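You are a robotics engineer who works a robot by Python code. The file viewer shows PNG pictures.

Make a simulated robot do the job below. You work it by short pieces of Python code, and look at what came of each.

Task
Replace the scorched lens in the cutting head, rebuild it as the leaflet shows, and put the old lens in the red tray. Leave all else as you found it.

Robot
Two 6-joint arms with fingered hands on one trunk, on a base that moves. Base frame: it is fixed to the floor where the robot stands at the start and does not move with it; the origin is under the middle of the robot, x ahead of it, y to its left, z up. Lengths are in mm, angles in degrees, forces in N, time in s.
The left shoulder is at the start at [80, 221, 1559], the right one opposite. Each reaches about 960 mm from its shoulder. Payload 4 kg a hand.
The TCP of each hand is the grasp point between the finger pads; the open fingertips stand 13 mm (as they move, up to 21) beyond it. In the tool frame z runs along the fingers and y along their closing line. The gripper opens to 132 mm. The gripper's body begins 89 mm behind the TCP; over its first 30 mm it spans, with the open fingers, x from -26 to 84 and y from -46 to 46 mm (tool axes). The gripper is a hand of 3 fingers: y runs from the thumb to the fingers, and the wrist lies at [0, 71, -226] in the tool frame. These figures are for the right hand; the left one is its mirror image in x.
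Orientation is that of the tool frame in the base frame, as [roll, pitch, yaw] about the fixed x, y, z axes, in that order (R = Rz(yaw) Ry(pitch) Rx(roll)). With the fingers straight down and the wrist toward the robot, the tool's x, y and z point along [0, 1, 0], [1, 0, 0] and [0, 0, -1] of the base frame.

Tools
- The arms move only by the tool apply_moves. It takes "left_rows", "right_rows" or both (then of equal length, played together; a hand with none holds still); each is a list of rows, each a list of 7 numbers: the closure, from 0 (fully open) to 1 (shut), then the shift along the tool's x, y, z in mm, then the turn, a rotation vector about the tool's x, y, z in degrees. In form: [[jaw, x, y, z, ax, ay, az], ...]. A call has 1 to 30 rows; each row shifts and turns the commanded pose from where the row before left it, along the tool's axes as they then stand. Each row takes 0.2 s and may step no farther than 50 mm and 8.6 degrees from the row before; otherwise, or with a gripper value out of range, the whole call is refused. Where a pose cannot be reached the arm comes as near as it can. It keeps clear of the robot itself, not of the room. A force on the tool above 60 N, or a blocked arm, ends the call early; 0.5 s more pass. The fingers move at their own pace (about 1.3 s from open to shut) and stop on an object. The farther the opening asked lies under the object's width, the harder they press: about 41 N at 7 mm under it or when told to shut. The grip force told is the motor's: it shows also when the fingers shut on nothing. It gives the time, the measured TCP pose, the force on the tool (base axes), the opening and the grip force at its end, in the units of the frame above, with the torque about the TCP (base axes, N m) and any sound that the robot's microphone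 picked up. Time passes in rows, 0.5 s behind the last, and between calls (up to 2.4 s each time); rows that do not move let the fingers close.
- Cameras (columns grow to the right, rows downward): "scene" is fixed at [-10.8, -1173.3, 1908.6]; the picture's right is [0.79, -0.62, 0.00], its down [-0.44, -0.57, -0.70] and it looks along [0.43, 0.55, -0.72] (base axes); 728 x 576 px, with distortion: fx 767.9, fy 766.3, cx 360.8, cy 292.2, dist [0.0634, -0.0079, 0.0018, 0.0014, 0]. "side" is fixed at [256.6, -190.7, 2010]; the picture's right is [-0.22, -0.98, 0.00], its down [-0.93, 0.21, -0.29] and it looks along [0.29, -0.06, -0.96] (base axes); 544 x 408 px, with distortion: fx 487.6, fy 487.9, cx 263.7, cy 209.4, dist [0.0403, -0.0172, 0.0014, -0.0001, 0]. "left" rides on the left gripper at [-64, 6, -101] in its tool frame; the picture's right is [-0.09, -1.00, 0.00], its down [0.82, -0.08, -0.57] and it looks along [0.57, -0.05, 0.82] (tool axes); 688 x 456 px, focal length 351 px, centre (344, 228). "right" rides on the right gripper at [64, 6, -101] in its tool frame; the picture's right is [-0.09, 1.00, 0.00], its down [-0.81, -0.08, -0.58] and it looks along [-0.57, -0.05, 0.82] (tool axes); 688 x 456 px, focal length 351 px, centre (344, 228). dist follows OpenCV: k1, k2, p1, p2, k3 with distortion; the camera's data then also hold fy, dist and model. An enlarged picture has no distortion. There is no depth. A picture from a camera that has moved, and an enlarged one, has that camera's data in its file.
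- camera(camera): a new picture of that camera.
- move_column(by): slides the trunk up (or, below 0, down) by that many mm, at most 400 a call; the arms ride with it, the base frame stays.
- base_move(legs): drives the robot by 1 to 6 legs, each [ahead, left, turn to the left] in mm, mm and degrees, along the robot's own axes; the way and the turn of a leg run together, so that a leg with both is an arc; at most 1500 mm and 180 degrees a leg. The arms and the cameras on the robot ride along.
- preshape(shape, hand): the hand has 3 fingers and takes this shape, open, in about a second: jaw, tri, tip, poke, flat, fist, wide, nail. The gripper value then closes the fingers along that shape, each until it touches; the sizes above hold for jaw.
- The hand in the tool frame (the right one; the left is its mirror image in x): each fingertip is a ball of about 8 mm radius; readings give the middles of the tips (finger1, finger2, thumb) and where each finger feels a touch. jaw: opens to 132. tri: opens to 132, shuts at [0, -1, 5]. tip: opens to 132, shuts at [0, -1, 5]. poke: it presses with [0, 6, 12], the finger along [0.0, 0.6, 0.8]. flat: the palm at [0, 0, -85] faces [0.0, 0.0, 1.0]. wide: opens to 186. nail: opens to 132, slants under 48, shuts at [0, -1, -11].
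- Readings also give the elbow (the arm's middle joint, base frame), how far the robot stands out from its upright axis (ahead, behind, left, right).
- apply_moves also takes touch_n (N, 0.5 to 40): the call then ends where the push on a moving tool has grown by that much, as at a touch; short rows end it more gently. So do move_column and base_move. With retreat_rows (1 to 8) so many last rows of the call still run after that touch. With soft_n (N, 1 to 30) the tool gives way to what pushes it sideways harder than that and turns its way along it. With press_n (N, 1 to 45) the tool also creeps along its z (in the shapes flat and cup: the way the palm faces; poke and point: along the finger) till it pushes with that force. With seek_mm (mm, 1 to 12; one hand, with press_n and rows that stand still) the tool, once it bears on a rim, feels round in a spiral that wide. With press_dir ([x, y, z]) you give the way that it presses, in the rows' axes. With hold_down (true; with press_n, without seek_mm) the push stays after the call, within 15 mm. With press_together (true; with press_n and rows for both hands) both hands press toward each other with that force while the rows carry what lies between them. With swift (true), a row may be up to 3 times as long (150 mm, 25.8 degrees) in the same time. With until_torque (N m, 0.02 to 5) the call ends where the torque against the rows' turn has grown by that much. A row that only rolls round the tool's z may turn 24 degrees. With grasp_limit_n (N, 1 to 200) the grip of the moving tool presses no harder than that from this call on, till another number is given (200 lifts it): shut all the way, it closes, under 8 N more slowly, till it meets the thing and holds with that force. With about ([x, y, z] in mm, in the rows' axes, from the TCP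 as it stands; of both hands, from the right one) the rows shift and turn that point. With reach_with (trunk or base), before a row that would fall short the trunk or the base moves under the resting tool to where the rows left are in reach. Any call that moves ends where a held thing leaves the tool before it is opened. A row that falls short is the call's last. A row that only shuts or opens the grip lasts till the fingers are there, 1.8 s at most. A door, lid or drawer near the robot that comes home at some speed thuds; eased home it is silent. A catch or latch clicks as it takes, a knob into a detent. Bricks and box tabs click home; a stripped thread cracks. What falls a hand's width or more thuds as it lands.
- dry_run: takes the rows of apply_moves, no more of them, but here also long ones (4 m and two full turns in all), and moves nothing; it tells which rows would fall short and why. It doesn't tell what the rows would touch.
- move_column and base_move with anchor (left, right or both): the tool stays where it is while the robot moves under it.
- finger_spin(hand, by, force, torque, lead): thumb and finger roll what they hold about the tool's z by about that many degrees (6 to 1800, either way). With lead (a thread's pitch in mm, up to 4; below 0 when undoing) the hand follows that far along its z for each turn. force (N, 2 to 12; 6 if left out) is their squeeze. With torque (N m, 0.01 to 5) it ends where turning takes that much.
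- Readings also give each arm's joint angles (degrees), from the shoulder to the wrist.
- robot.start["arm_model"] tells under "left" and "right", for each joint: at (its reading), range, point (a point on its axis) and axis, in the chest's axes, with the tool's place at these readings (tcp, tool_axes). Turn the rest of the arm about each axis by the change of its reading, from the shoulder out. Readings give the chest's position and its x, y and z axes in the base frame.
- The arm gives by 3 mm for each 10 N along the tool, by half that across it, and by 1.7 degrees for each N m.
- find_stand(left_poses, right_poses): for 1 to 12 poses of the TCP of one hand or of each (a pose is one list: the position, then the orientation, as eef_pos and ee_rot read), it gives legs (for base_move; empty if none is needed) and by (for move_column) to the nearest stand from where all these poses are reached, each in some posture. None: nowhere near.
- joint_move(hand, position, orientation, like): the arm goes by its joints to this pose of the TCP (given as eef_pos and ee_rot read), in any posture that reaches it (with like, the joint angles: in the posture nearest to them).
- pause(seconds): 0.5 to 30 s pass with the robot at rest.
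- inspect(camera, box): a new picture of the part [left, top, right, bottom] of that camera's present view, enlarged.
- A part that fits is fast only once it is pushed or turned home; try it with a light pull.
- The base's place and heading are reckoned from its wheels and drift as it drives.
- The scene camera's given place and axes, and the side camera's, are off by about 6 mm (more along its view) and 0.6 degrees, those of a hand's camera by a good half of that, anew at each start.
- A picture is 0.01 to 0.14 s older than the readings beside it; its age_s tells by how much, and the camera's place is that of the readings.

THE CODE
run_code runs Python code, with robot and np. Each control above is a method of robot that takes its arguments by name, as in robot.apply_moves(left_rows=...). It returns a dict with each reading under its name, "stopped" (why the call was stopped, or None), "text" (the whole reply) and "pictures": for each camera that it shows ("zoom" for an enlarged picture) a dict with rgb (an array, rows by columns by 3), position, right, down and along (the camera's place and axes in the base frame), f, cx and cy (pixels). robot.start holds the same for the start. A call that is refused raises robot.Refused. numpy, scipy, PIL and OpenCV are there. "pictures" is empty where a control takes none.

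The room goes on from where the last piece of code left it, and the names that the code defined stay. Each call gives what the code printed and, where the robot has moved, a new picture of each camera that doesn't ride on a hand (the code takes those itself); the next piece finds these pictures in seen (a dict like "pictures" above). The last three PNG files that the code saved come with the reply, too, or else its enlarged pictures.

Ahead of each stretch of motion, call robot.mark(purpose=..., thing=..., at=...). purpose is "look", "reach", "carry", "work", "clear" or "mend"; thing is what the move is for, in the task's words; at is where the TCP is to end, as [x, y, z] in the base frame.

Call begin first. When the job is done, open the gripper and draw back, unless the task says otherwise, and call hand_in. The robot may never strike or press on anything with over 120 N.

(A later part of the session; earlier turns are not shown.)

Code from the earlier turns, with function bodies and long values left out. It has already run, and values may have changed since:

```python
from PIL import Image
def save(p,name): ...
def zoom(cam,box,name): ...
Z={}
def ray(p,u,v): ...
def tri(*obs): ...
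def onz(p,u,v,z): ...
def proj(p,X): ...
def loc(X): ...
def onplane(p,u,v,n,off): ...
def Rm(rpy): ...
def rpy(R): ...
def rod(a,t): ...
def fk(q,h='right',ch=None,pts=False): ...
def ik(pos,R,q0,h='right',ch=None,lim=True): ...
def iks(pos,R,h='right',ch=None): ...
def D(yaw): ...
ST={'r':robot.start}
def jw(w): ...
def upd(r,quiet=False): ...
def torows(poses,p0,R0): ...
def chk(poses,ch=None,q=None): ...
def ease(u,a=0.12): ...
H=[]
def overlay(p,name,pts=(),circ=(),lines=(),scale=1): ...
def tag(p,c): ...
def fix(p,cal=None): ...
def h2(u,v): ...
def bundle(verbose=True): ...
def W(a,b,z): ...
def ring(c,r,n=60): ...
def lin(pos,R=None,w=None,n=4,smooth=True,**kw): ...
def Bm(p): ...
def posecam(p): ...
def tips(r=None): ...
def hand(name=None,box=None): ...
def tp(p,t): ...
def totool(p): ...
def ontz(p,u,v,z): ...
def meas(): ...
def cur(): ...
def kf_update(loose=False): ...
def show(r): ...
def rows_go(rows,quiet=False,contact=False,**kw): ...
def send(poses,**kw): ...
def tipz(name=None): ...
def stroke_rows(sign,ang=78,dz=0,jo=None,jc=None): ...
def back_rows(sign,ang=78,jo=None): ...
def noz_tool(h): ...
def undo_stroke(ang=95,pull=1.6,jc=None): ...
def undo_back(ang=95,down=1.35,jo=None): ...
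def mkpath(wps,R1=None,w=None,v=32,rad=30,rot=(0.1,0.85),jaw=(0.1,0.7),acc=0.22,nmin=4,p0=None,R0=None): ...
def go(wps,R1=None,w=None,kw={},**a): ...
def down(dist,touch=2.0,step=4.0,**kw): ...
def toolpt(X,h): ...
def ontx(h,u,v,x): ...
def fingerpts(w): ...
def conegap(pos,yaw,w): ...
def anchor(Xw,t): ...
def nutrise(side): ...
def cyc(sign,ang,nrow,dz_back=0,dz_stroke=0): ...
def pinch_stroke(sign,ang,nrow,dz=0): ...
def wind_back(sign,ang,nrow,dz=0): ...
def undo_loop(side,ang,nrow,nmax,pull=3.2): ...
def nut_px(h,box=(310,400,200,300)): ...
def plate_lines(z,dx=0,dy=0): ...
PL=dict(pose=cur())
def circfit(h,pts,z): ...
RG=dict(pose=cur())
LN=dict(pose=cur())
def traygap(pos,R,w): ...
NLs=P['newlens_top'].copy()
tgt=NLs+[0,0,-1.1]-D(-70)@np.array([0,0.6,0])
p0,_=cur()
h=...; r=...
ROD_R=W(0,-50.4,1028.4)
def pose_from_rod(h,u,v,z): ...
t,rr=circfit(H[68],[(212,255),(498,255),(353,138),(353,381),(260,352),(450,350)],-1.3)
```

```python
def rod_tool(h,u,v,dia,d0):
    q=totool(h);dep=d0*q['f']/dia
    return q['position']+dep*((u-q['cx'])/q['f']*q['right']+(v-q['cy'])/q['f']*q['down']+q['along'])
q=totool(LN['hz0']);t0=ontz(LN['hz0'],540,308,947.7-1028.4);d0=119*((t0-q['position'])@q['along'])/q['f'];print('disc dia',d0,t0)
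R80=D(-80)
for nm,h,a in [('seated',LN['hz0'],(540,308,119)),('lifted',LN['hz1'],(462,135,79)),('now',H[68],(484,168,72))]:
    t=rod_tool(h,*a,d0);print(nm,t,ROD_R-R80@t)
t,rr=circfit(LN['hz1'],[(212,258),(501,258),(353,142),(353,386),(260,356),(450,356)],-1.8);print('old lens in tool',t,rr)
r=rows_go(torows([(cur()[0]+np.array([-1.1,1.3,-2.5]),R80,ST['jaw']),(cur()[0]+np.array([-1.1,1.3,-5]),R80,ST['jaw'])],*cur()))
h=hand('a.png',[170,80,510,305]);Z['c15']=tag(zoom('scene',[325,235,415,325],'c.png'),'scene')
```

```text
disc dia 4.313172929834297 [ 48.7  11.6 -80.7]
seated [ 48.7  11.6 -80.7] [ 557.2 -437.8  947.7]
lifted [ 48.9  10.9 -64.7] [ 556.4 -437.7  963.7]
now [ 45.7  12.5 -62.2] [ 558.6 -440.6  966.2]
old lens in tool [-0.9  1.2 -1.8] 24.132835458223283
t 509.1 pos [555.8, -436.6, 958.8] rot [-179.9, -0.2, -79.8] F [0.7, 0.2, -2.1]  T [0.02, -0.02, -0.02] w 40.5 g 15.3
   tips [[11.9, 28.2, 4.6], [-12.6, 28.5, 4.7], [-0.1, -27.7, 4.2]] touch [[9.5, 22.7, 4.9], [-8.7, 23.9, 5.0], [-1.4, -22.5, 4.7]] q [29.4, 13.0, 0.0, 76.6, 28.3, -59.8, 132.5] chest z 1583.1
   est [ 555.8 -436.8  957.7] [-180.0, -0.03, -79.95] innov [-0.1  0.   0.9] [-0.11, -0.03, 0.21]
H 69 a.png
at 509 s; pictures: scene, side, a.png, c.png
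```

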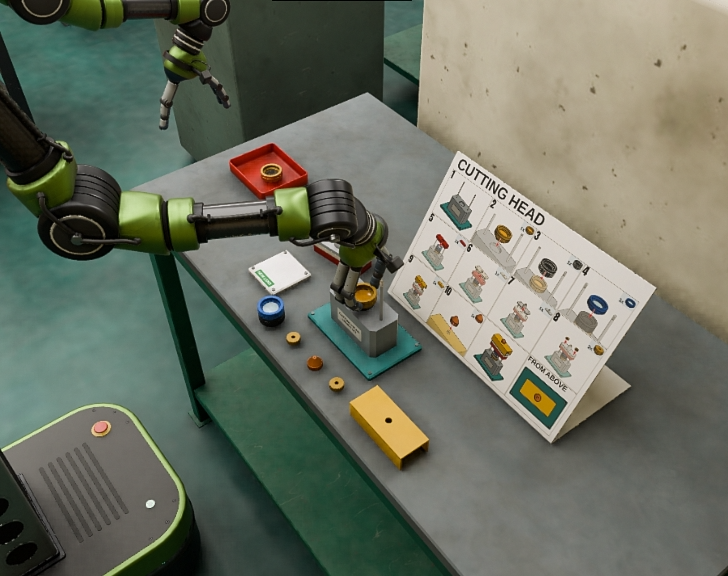

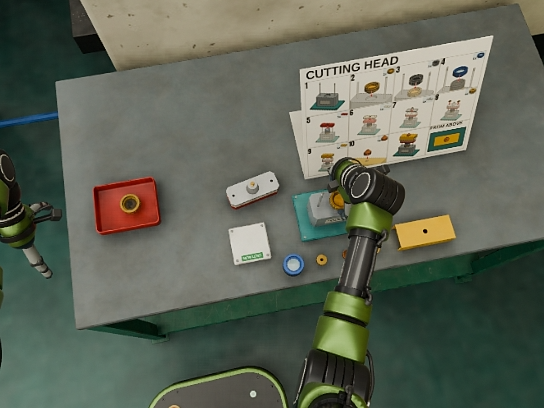

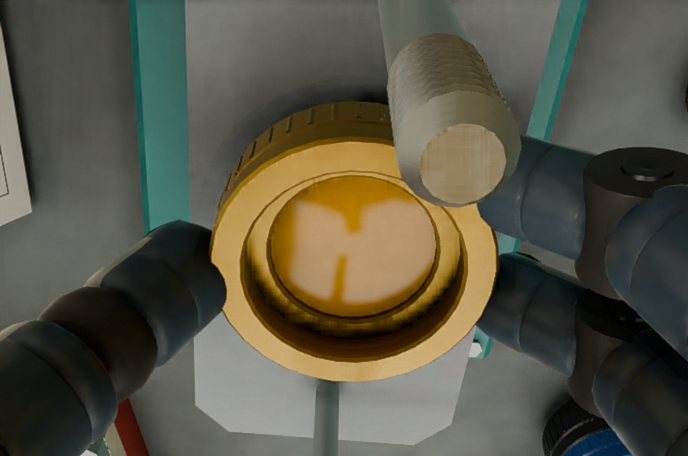

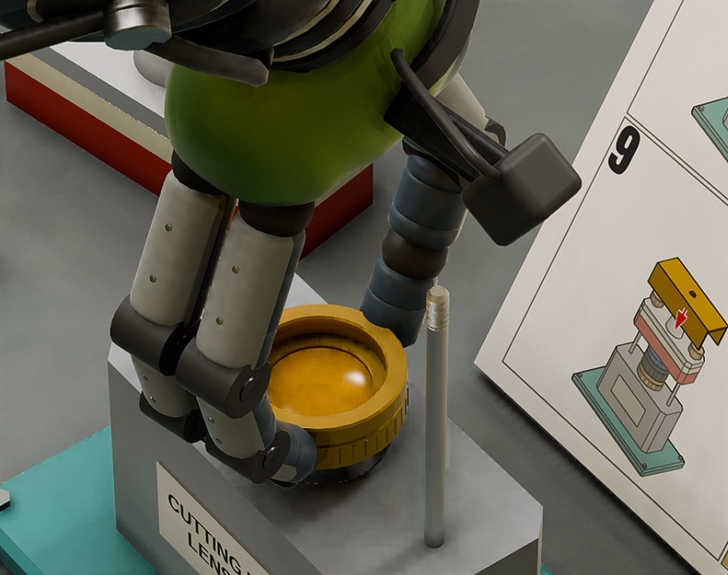

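```python
t=rod_tool(H[69],463,164,85,d0);print(t)
d=t-np.array([49.2,11.2,0]);print(d[:2])
j=ST['jaw']
r=rows_go([[j,0.6*d[0],0.6*d[1],2.5,0,0,0]]+[[j,0,0,2.3,0,0,0]]*5,touch_n=4)
h=hand('a.png',[170,80,510,305]);Z['c15']=tag(zoom('scene',[325,235,415,325],'c.png'),'scene')
```

```text
[ 48.8  10.5 -68.1]
[-0.4 -0.7]
t 511.0 pos [557.1, -436.2, 947.7] rot [180.0, -0.1, -79.8] F [-1.8, 0.5, 1.7]  T [0.01, 0.04, 0.0] w 40.5 g 14.6
   tips [[11.9, 28.2, 4.6], [-12.6, 28.5, 4.7], [-0.1, -27.7, 4.2]] touch [[8.7, 23.1, 4.3], [-8.7, 23.8, 4.9], [-0.9, -21.2, 4.2]] q [29.3, 13.4, 0.0, 74.2, 28.7, -58.1, 131.5] chest z 1583.1
   STOP stopped in row 6 (right hand): the force on the tool changed by as much as was asked; the commanded pose now lies on the row's line, as far along as the tool got
   est [ 556.9 -436.8  947.8] [179.99, -0.04, -79.92] innov [ 1.4 -0.7  4.1] [-0.07, 0.04, 0.13]
H 70 a.png
at 511 s; pictures: scene, side, a.png, c.png
```

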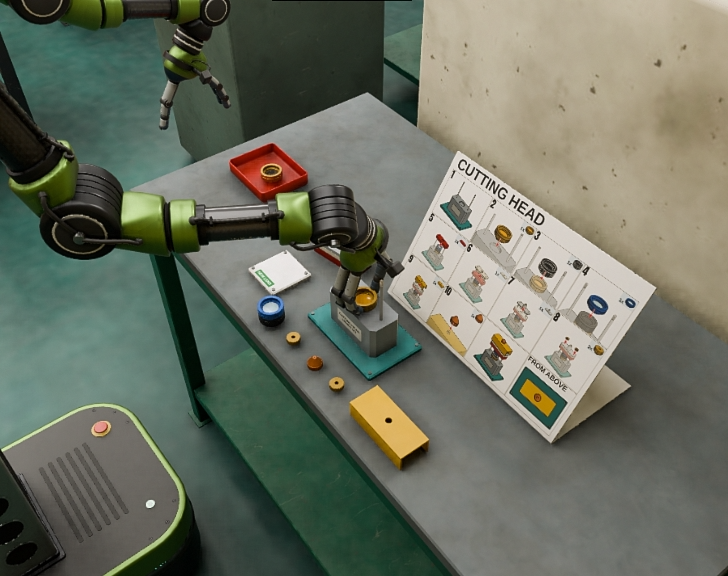

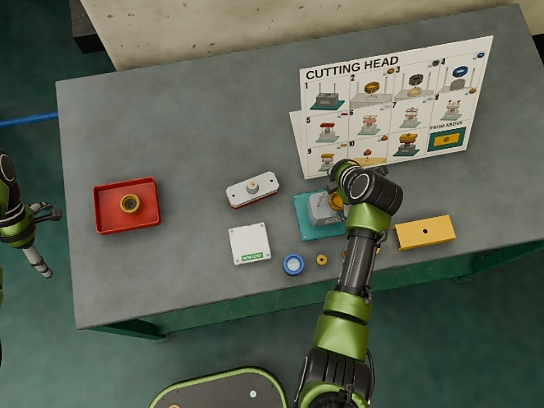

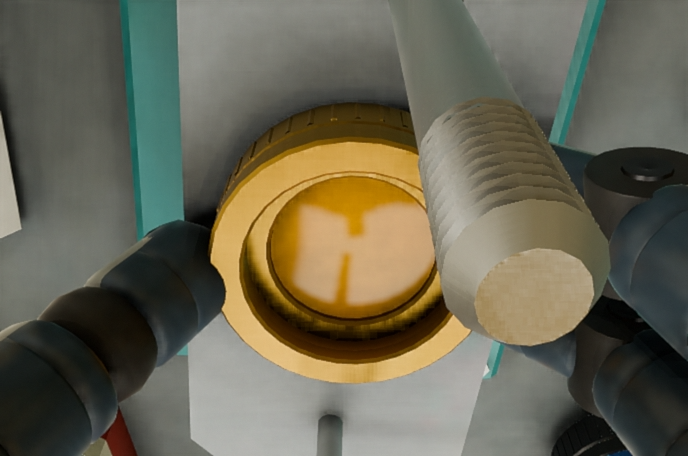

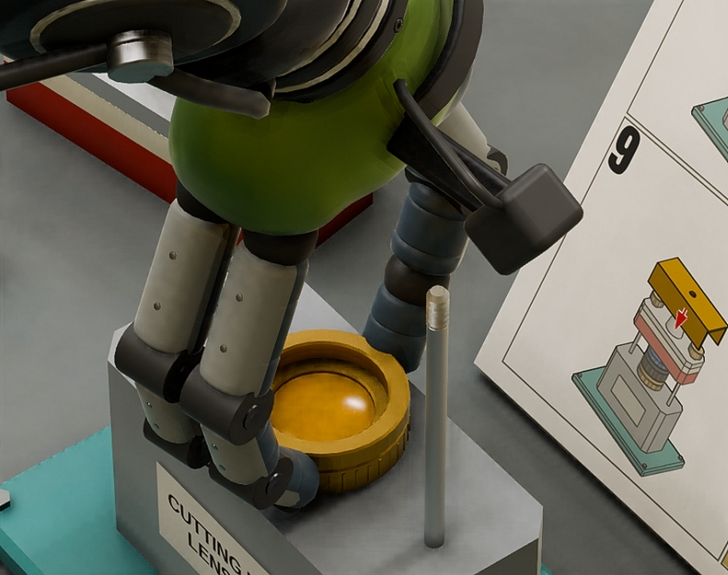

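```python
robot.mark(purpose='clear',thing='new lens',at=[556,-437,990])
r=rows_go([[jw(45),0,0,0,0,0,0],[jw(60),0,0,-0.8,0,0,0]],quiet=True)
robot.mark(purpose='reach',thing='black and blue rings',at=[445,-304,870])
p0,_=cur();pt,Rt=RG['table2']
r=go([[p0[0],p0[1],1000],[462,-436,1000],[pt[0],pt[1],975],[pt[0],pt[1],908]],Rt,w=62,rad=[25,45,35],rot=(0.35,0.8),v=34,acc=0.28)
h=hand(None,[170,80,510,305]);save(h,'a.png')
Z['c16']=tag(zoom('scene',[325,255,405,335],'b.png'),'scene')
Z['s16']=tag(zoom('side',[300,168,385,232],'c.png'),'side')
print(pt)
```

```text
t 515.4 pos [444.0, -303.4, 908.3] rot [-179.9, 0.0, -65.1] F [-0.4, 0.0, -0.2]  T [-0.02, -0.01, 0.02] w 60.6 g 0.0
   tips [[11.9, 38.8, 4.7], [-12.0, 37.5, 5.2], [-0.2, -39.0, 3.7]] touch None q [20.8, -8.6, 0.0, 92.8, 32.8, -58.2, 123.2] chest z 1582.4
   est [ 444.9 -303.9  907.7] [-180.0, 0.01, -65.02] innov [-1.2  0.7 -0.7] [0.05, -0.09, -0.09]
H 71 None
[ 445.4 -304.2  870.2]
at 515 s; pictures: scene, side, a.png, b.png, c.png
```

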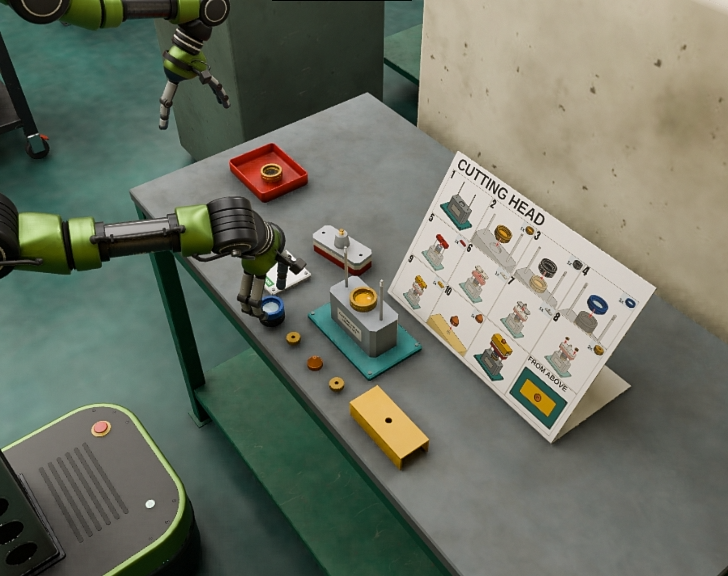

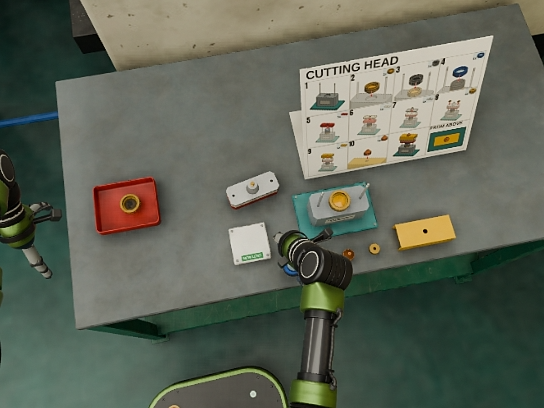

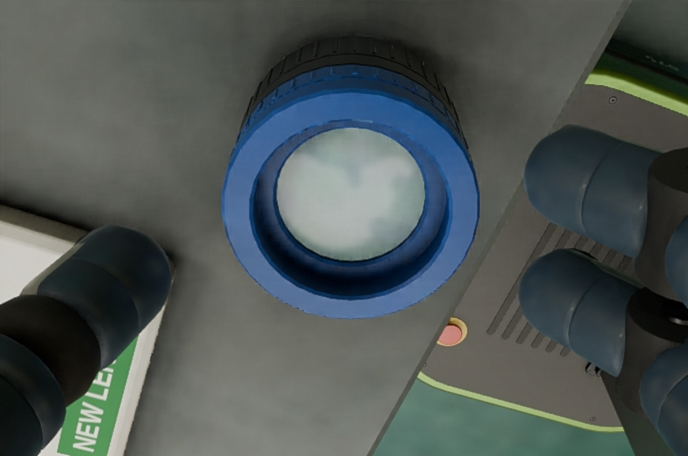

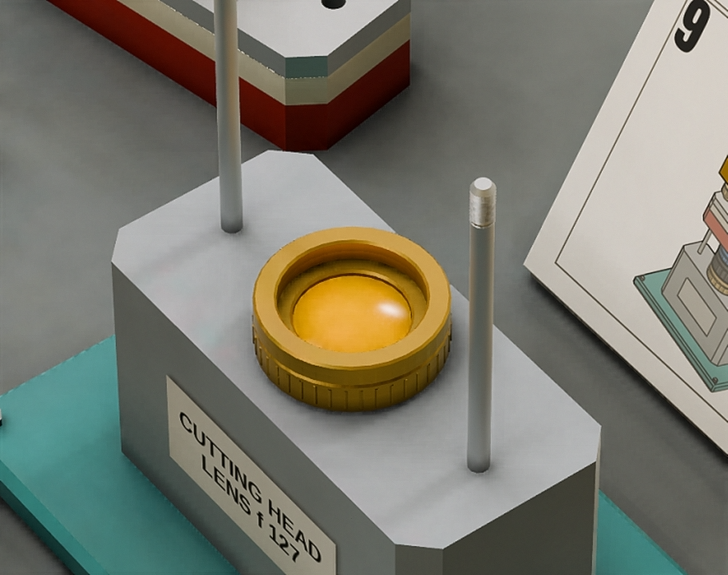

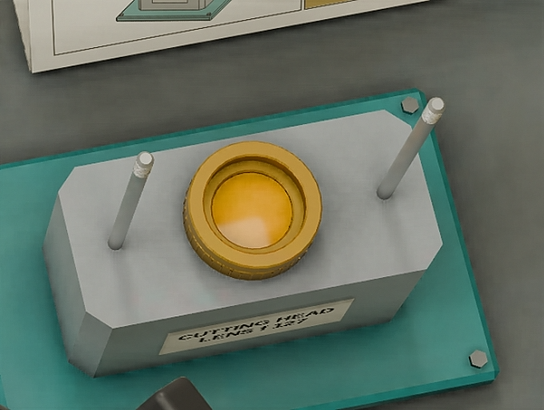

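```python
t,rr=circfit(H[71],[(221,205),(480,205),(351,88),(351,319),(262,290),(440,288)],18.3);print(t,rr)
p0,R0=cur()
tgt=p0+R0@np.array([0.6*(t[0]+0.3),0.6*(t[1]-0.8),0]);tgt[2]=870.2
r=lin(tgt,Rt,w=60,n=5,quiet=True)
r=rows_go([[jw(22),0,0,0,0,0,0]]*3,grasp_limit_n=15,contact=True)
hz=hand('b.png')
robot.mark(purpose='carry',thing='black and blue rings: onto the new lens',at=[556,-437.3,963.5])
p0,_=cur()
if 36<r['right_gripper_width']<46:
    r=go([[p0[0],p0[1],975],[462,-436,1008],[556.0,-437.2,1008],[556.0,-437.2,975]],D(-80),rad=[45,45,20],rot=(0.15,0.6),v=27,acc=0.3)
    h=hand('a.png');Z['c17']=tag(zoom('scene',[325,235,415,325],'c.png'),'scene')
```

```text
[ 0.2  0.4 18.3] 24.566622034531175
t 518.3 pos [445.3, -302.7, 870.1] rot [-179.9, 0.0, -65.1] F [-0.9, -0.6, 0.1] [-0.08, -0.06, 0.36] T [0.0, 0.0, -0.01] w 41.0 g 15.4
   tips [[11.8, 28.8, 5.2], [-12.0, 27.7, 5.6], [0.5, -28.7, 3.5]] touch [[7.7, 23.7, 5.2], [-9.1, 23.0, 4.9], [-0.8, -21.3, 2.6]] q [20.7, -6.8, 0.0, 84.5, 35.3, -52.7, 118.8] chest z 1582.4
   est [ 445.4 -303.9  870.1] [179.99, 0.01, -65.02] innov [ 0.5  0.2 -0.5] [-0.0, -0.05, -0.07]
H 72 b.png
t 522.3 pos [558.0, -436.9, 974.5] rot [-179.8, 0.0, -79.8] F [-0.4, -0.2, -0.6]  T [-0.01, 0.01, -0.02] w 40.6 g 15.2
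   tips [[11.4, 27.9, 4.8], [-12.0, 27.7, 5.6], [0.5, -28.7, 3.5]] touch [[7.7, 24.1, 5.6], [-8.9, 22.5, 5.2], [0.0, -21.5, 3.0]] q [29.4, 12.8, 0.0, 79.7, 27.8, -62.2, 134.0] chest z 1582.3
   est [ 556.3 -437.   974.9] [-179.96, 0.0, -79.94] innov [ 0.7  0.5 -0.1] [0.02, -0.12, 0.19]
H 73 a.png
at 522 s; pictures: scene, side, b.png, a.png, c.png
```

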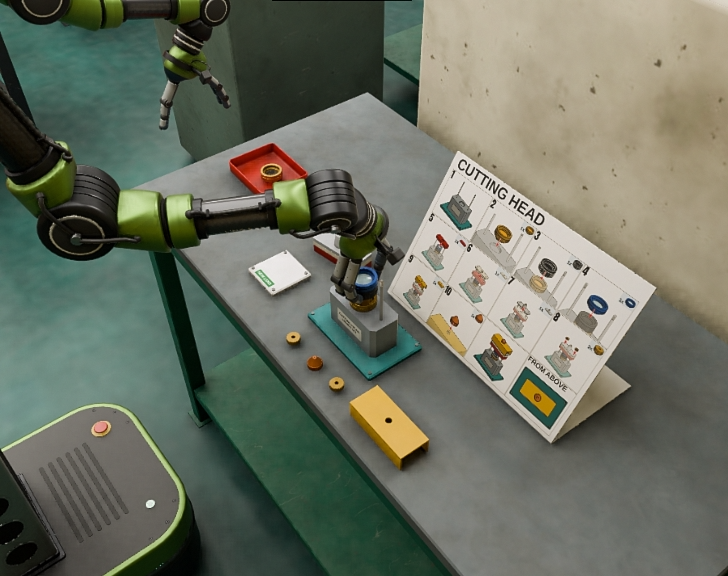

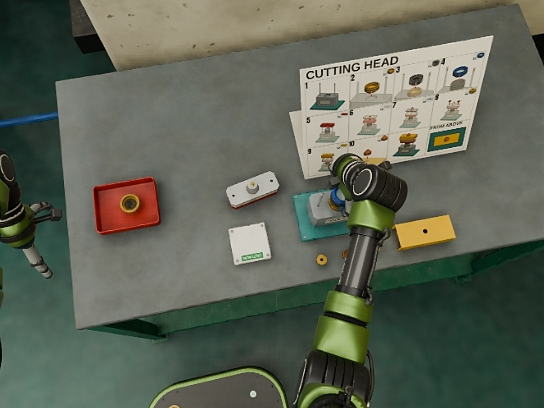

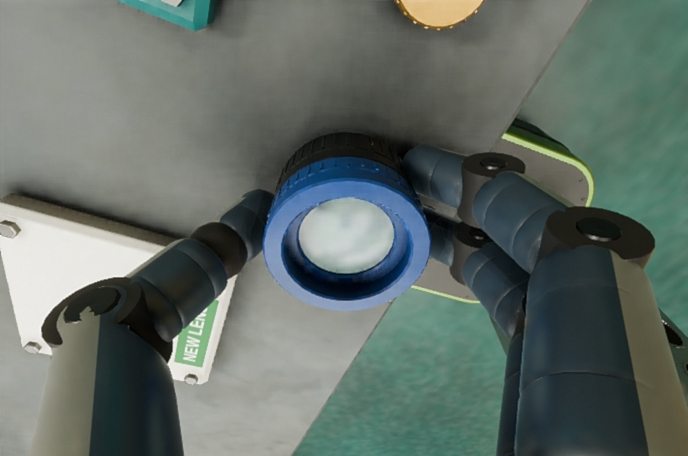

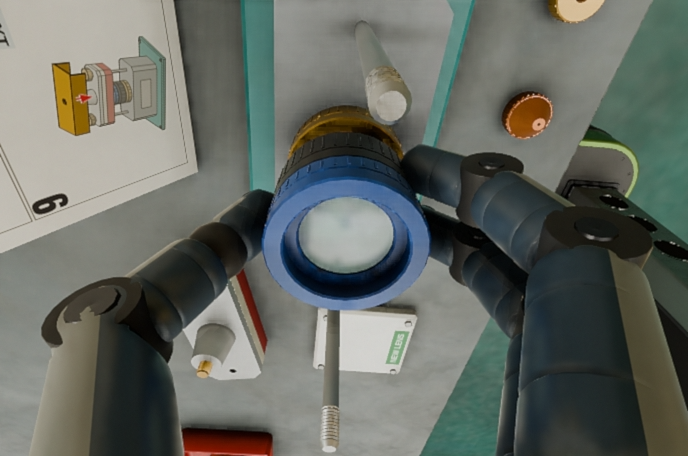

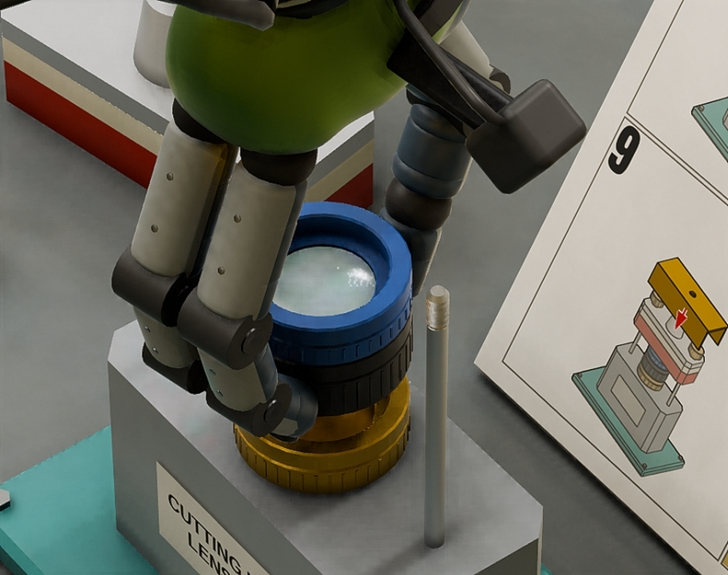

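```python
t=ontz(H[73],393,105,975-1028.4);t0=ontz(RG['h0'],397,139,963.7-1028.4);print(t,t0)
d=t-t0-np.array([0.2,0.4,0]);print(d[:2])
j=ST['jaw']
r=rows_go([[j,0.5*d[0],0.5*d[1],2.5,0,0,0]]+[[j,0,0,2.3,0,0,0]]*6,touch_n=4)
h=hand('a.png');Z['c18']=tag(zoom('scene',[325,235,415,325],'c.png'),'scene')
```

```text
[ 50.2  11.7 -53.4] [ 49.8  10.8 -64.7]
[0.2 0.5]
t 524.1 pos [555.9, -437.1, 962.1] rot [-179.8, -0.1, -79.8] F [0.6, -0.6, 1.8]  T [-0.05, 0.07, 0.03] w 40.6 g 15.3
   tips [[11.4, 27.9, 4.8], [-12.0, 27.7, 5.6], [0.5, -28.7, 3.5]] touch [[7.7, 23.8, 4.6], [-8.1, 22.8, 5.2], [0.2, -22.0, 3.4]] q [29.6, 13.0, 0.0, 77.0, 28.5, -60.1, 132.4] chest z 1583.4
   est [ 555.9 -437.3  959.5] [-179.93, -0.02, -79.9] innov [-0.6 -0.6  2.8] [-0.05, -0.12, 0.16]
H 74 a.png
at 524 s; pictures: scene, side, a.png, c.png
```

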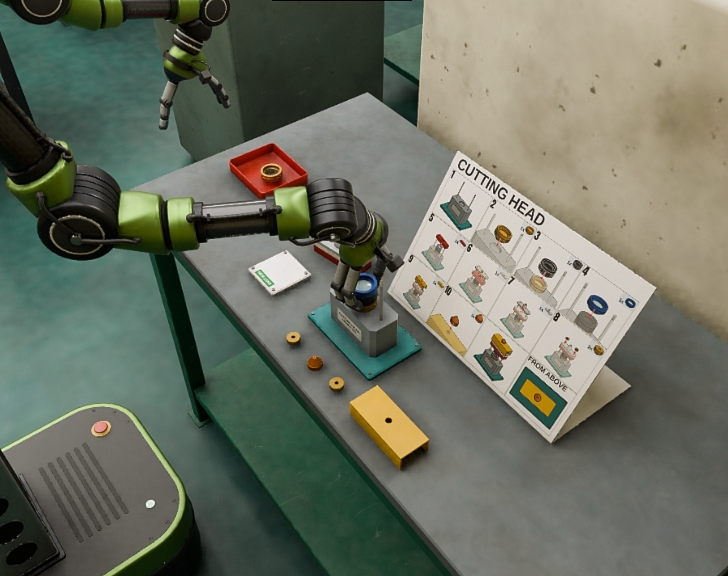

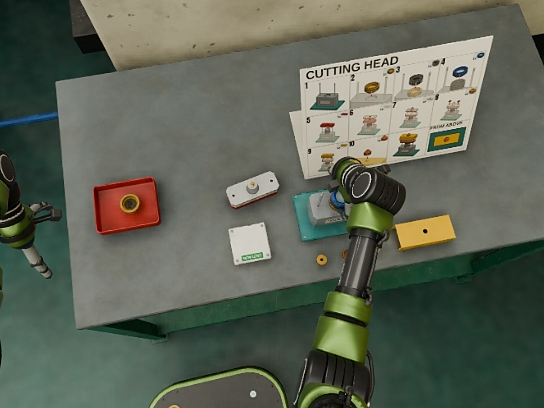

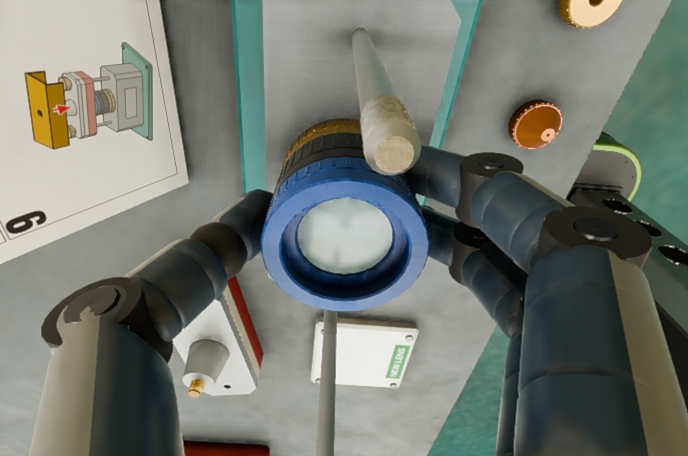

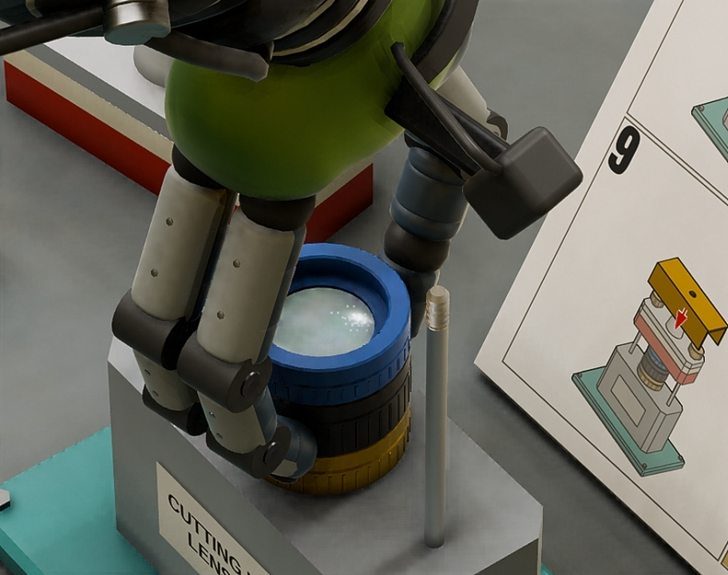

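```python
robot.mark(purpose='clear',thing='black and blue rings',at=[556,-437,1060])
r=rows_go([[jw(44),0,0,-1.5,0,0,0],[jw(62),0,0,-0.5,0,0,0]],quiet=True)
robot.mark(purpose='reach',thing='red, cream and grey plates',at=[648,-249,864])
p0,_=cur();pt,Rt=PL['table2'];print(pt,rpy(Rt))
r=go([[p0[0],p0[1],1064],[pt[0],pt[1],1058],[pt[0],pt[1],905]],Rt,w=68,rad=[22,70],v=36,acc=0.28)
h=hand('a.png')
Z['c19']=tag(zoom('scene',[325,235,415,325],'b.png'),'scene')
Z['s19']=tag(zoom('side',[300,168,385,232],'c.png'),'side')
```

```text
[ 648.1 -249.3  864.1] [-179.9    0.1  -80.1]
t 529.3 pos [649.4, -249.2, 904.4] rot [-179.8, 0.3, -80.3] F [-0.4, 0.2, -0.7]  T [0.0, 0.0, 0.02] w 66.9 g 0.0
   tips [[12.3, 41.5, 5.6], [-12.2, 42.2, 5.1], [0.1, -43.1, 4.5]] touch None q [4.7, 21.5, 0.0, 55.1, 15.4, -38.1, 156.9] chest z 1583.4
   est [ 648.5 -249.3  904.5] [-179.89, 0.18, -80.16] innov [ 1.  -0.1 -1.1] [0.17, -0.06, -0.22]
H 75 a.png
at 529 s; pictures: scene, side, a.png, b.png, c.png
```

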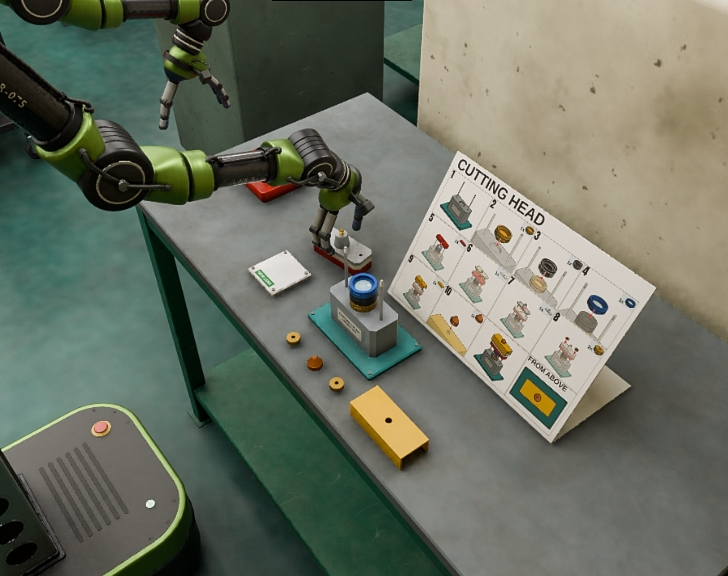

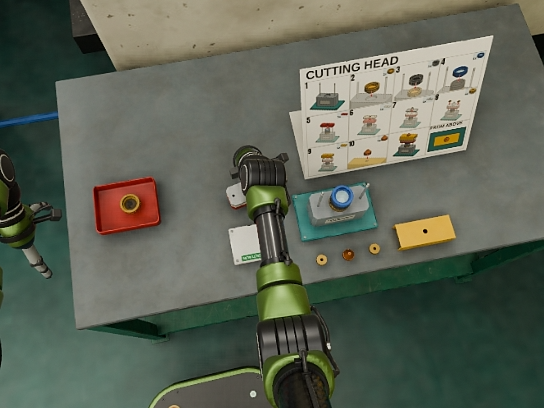

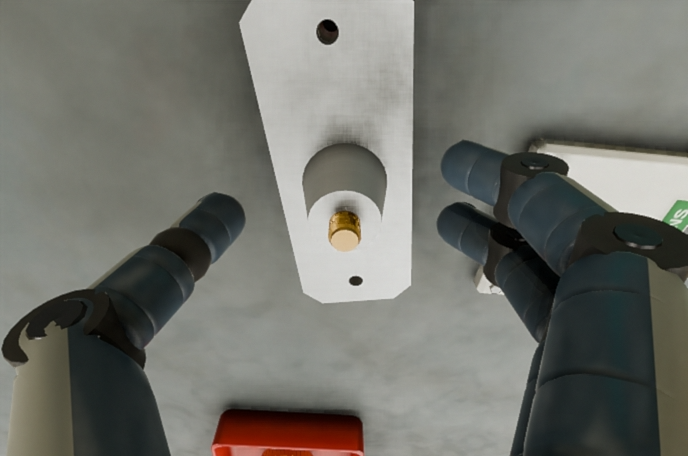

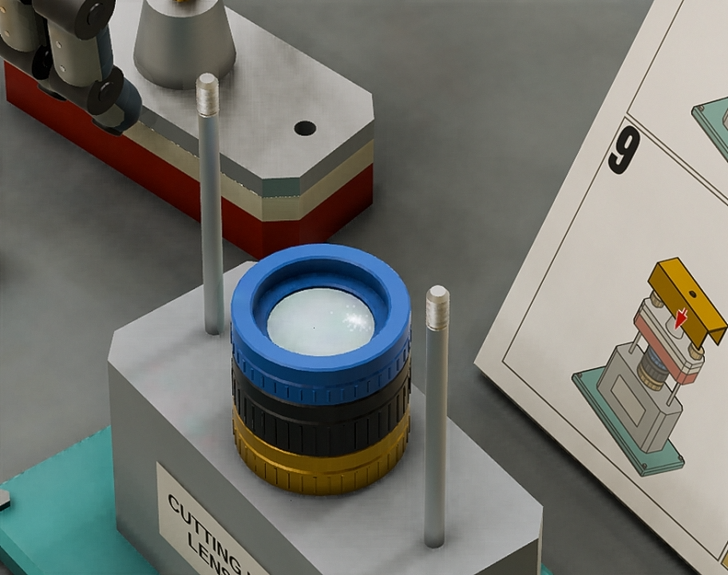

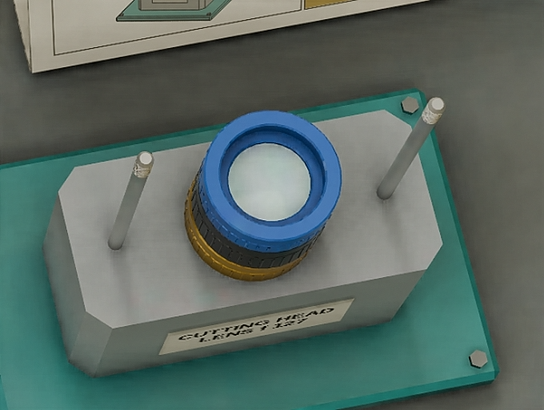

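```python
a=ontz(H[75],327.5,31.5,18.3);b=ontz(H[75],355.5,281,18.3);c=(a+b)/2;print(a,b,c,np.linalg.norm(a-b),np.degrees(np.arctan2(a[1]-b[1],a[0]-b[0])))
p0,R0=cur()
tgt=p0+R0@np.array([0.6*c[0],0.6*(c[1]+0.2),0]);tgt[2]=864.6
r=lin(tgt,R0,w=64,n=6,quiet=True)
r=rows_go([[jw(25),0,0,0,0,0,0]]*3,grasp_limit_n=32,contact=True)
h=hand('a.png');hz=hand('b.png',[260,10,380,110])
```

```text
[52.7  0.5 18.3] [-49.7   1.6  18.3] [ 1.5  1.  18.3] 102.49661890273032 -0.5847726196318934
t 532.2 pos [647.8, -251.6, 865.0] rot [179.8, 0.1, -80.2] F [0.8, -0.2, 0.1] [-0.39, -0.05, 0.8] T [-0.06, 0.15, -0.01] w 44.6 g 32.0
   tips [[11.9, 31.3, 5.1], [-11.5, 30.7, 5.6], [0.3, -29.8, 2.7]] touch [[12.0, 26.4, 6.1], [-10.6, 26.6, 6.3], [0.5, -24.3, 3.0]] q [4.8, 26.1, 0.0, 40.6, 19.8, -29.0, 151.4] chest z 1583.4
   est [ 648.  -250.5  864.8] [-179.92, 0.18, -80.2] innov [-0.1 -0.4  0. ] [-0.04, 0.29, 0.03]
H 76 a.png
H 77 b.png
at 532 s; pictures: scene, side, a.png, b.png
```

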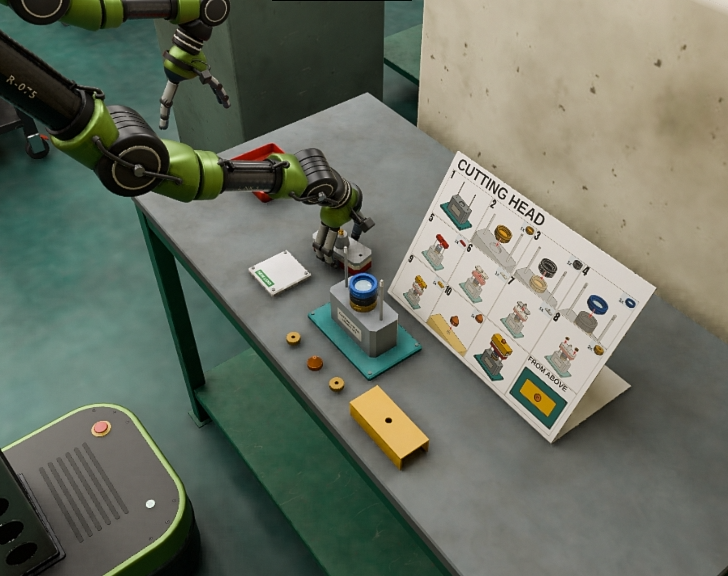

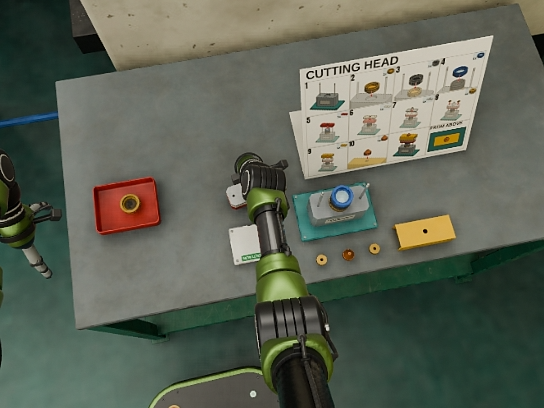

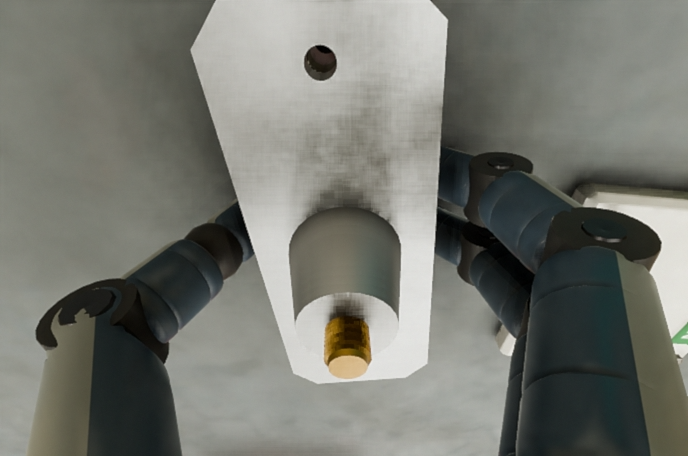

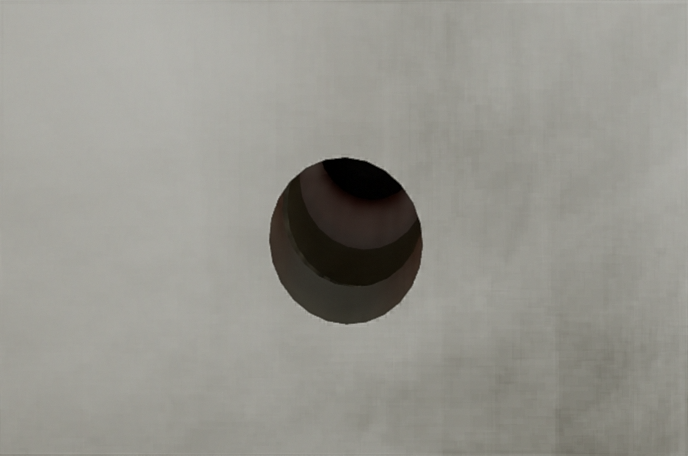

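```python
robot.mark(purpose='carry',thing='red, cream and grey plates: onto the two rods',at=[555.5,-437.4,997])
p0,_=cur();pt,Rt=PL['pose2'];print(pt,rpy(Rt))
r=go([[p0[0],p0[1],1066],[pt[0],pt[1],1072],[pt[0],pt[1],1047]],Rt,rad=[70,16],rot=(0.25,0.85),v=22,acc=0.32)
h=hand('a.png');hz=hand('b.png',[260,10,380,110]);PL['c3']=tag(zoom('scene',[315,205,415,310],'c.png'),'scene')
```

```text
[ 555.5 -437.4 1046.1] [-180.    -0.1  -91.4]
t 538.7 pos [555.8, -436.9, 1046.1] rot [179.8, -0.2, -91.3] F [0.4, 0.1, -5.8]  T [-0.01, -0.01, 0.01] w 44.6 g 31.9
   tips [[11.9, 31.3, 5.1], [-11.5, 30.7, 5.6], [0.3, -29.8, 2.7]] touch [[11.2, 25.1, 5.1], [-11.9, 26.4, 4.7], [0.0, -22.9, 2.6]] q [27.9, 11.9, 0.0, 93.0, 17.7, -69.0, 152.4] chest z 1582.4
   est [ 555.8 -437.  1046.7] [179.92, -0.08, -91.36] innov [ 0.6  0.8 -0.7] [-0.09, 0.27, 0.05]
H 78 a.png
H 79 b.png
at 539 s; pictures: scene, side, a.png, b.png, c.png
```

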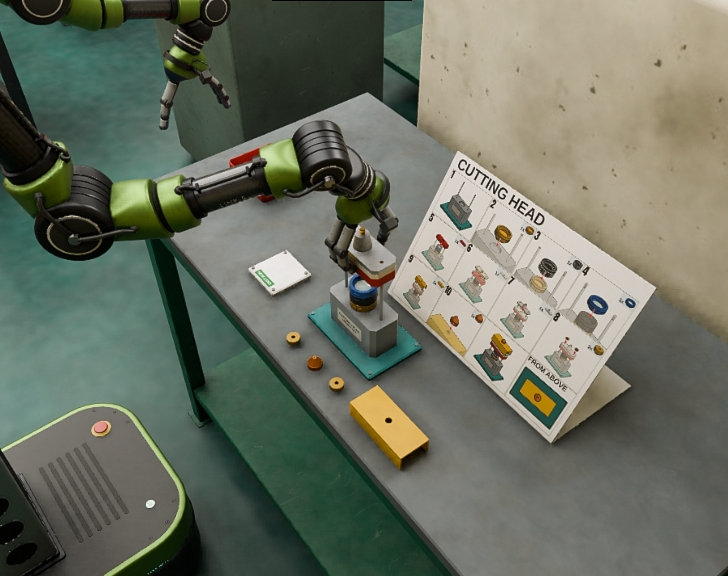

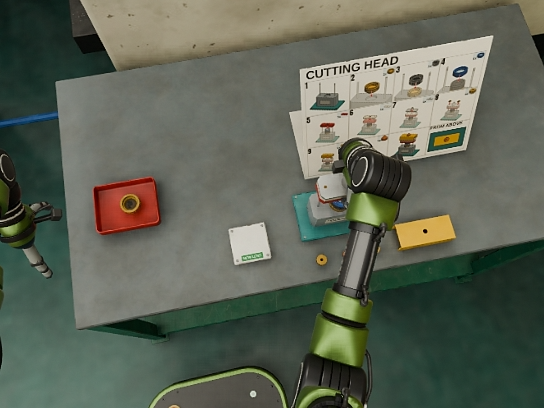

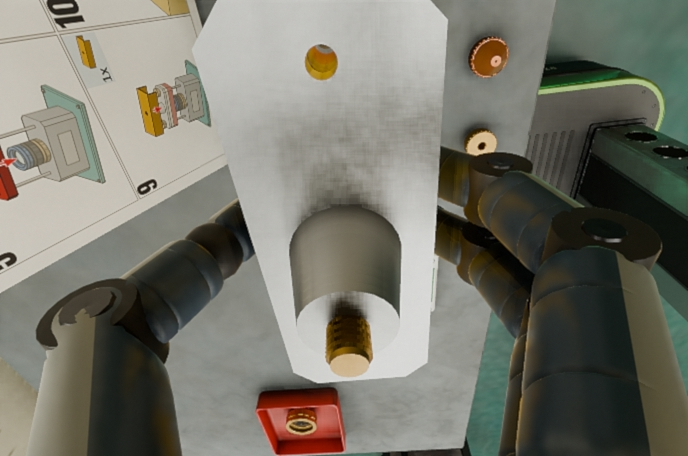

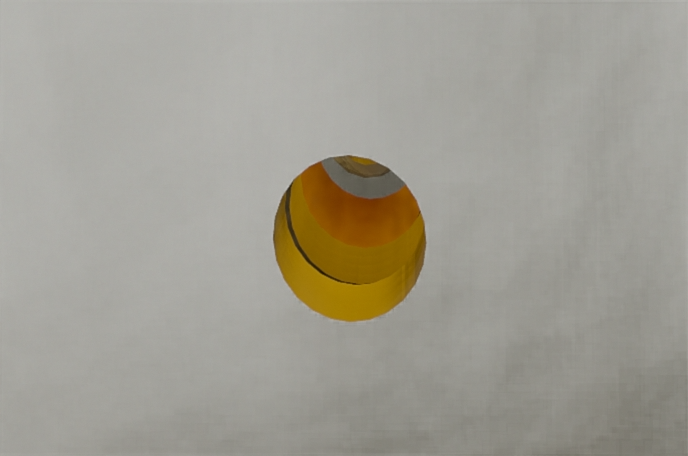

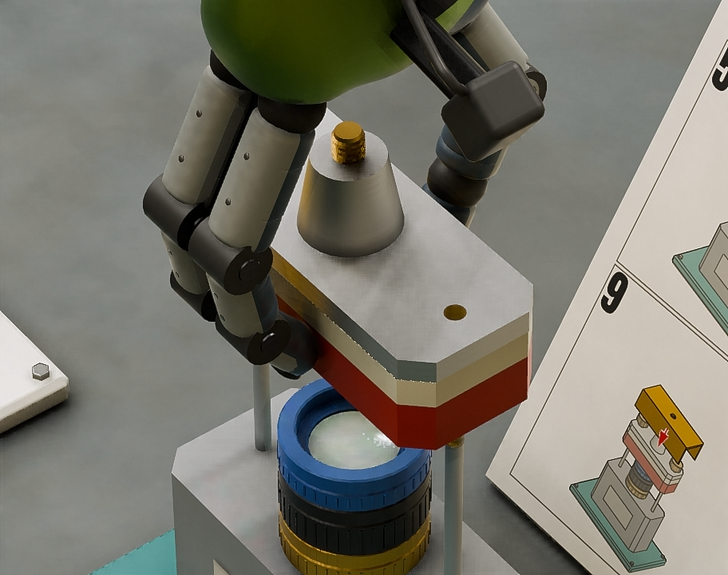

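```python
hz=hand(None,[295,35,350,72]);im=Image.fromarray(np.asarray(hz['rgb']).astype(np.uint8)).resize((1376,912),Image.BICUBIC);im.save('a.png')
hz1=H[79]
print('red bottom edge',ontz(hz1,366,199,13.8),'rod disc edge',ontz(hz1,362,165,18.3),'rod edge',ontz(hz1,365,177,19.5))
print('ref',ontz(PL['hz2'],362,191,13.3),ontz(PL['hz2'],365,176,17.7),ontz(PL['hz2'],366,190,18.9))
# scene: grey hole and stud against the rods' axes
c3=fix(PL['c3']);c2_=fix(PL['c2']);c1_=fix(PL['c1']);c0_=fix(PL['c0'])
for nm,c,(a,b),dz in [('now',c3,((455,312.5),(348.5,131.5)),1046.7+21.7),('ref free',c2_,((458,318.5),(352,137.5)),1046.1+21.9),('ref on rods',c1_,((455,364.5),(350,185)),1027.6+21.9)]:
    print(nm,loc(onz(c,*a,dz)),loc(onz(c,*b,dz+35.8)))
Z['s20']=tag(zoom('side',[300,160,365,215],'b.png'),'side')
```

```text
H 80 None
red bottom edge [47.5 -0.7 13.8] rod disc edge [48.9 -1.  18.3] rod edge [48.  -1.  19.5]
ref [48.1 -0.9 13.3] [48.3 -0.9 17.7] [47.3 -1.  18.9]
now [   0.8  -49.  1068.4] [  -0.6    1.  1104.2]
ref free [   0.2  -51.3 1068. ] [  -1.1   -1.4 1103.8]
ref on rods [  -0.5  -51.1 1049.5] [  -1.7   -1.1 1085.3]
at 539 s; pictures: a.png, b.png
```

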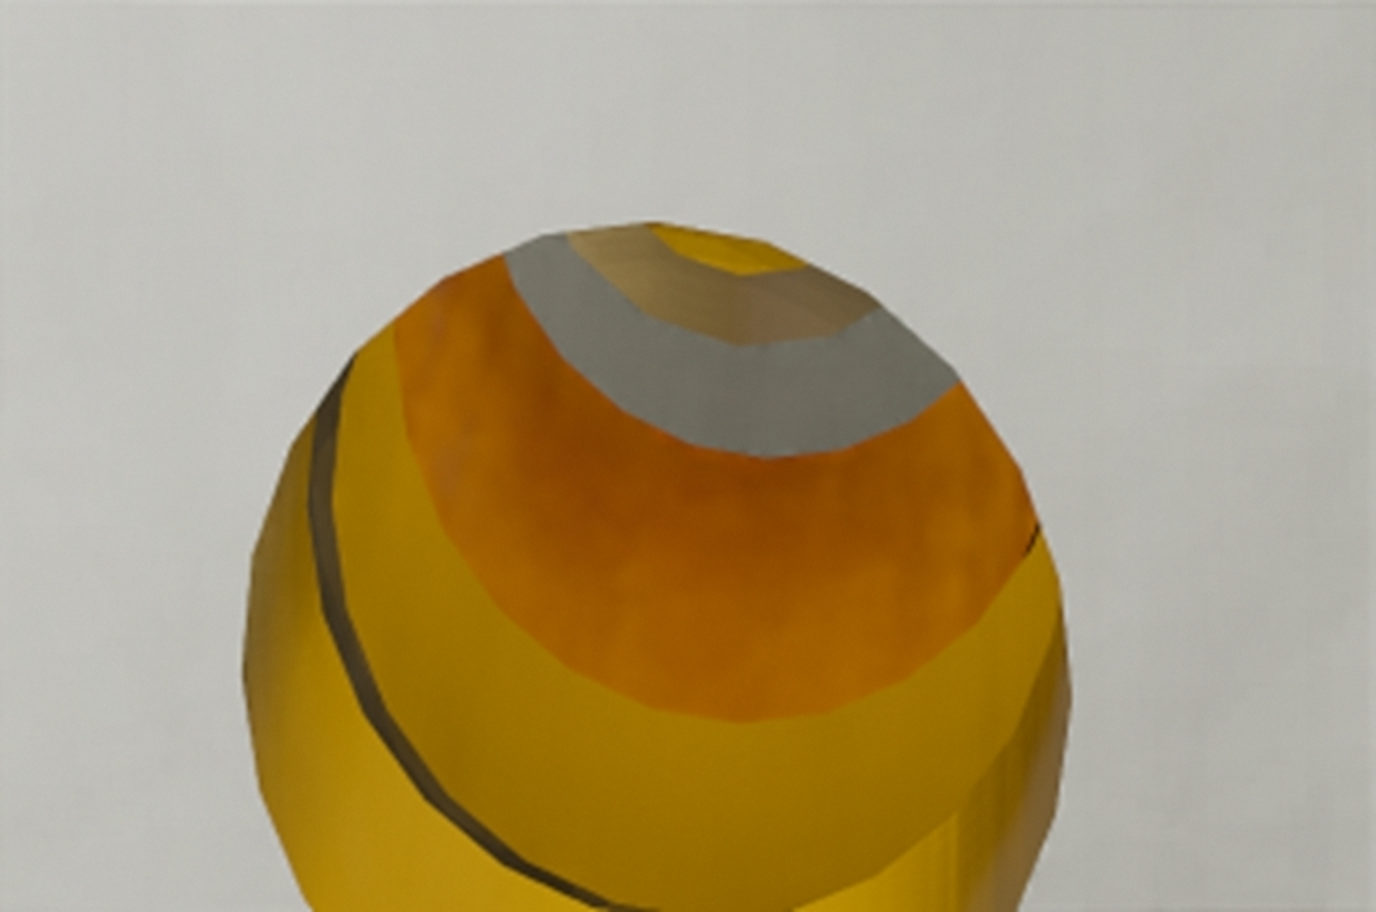

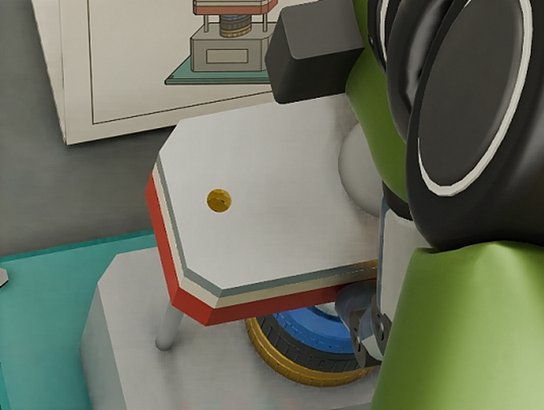

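```python
XL=loc(onz(fix(Z['s20']),219,200.5,1068.8));print('left hole',XL)
j=ST['jaw']
if abs(XL[0]+0.2)<1.2:
    r=rows_go([[j,0.2,-0.1,2.0,0,0,0]]+[[j,0,0,2.0,0,0,0]]*7,touch_n=4)
    h=hand('a.png');PL['c4']=tag(zoom('scene',[315,205,415,310],'c.png'),'scene')
```

```text
left hole [  -1.6   49.8 1068.8]
at 539 s; pictures: none, as the robot has not moved
```

```python
Z['s21']=tag(zoom('side',[312,180,352,210],'a.png'),'side')
def plate_poly(z,dx=0,dy=0): return plate_lines(z,dx,dy)
overlay(fix(Z['s21']),'a.png',lines=[plate_poly(1032.9),plate_poly(1068.4),ring(W(0,50.5,1068.4),3.5)],scale=2)
overlay(fix(Z['s5']),'b.png',lines=[plate_poly(982.6),plate_poly(1018.3)],scale=2)
overlay(fix(PL['c3']),'c.png',lines=[plate_poly(1032.9),plate_poly(1068.4),ring(W(0,-50.4,1068.4),3.5)],scale=2)
```

```text
at 539 s; pictures: a.png, b.png, c.png
```

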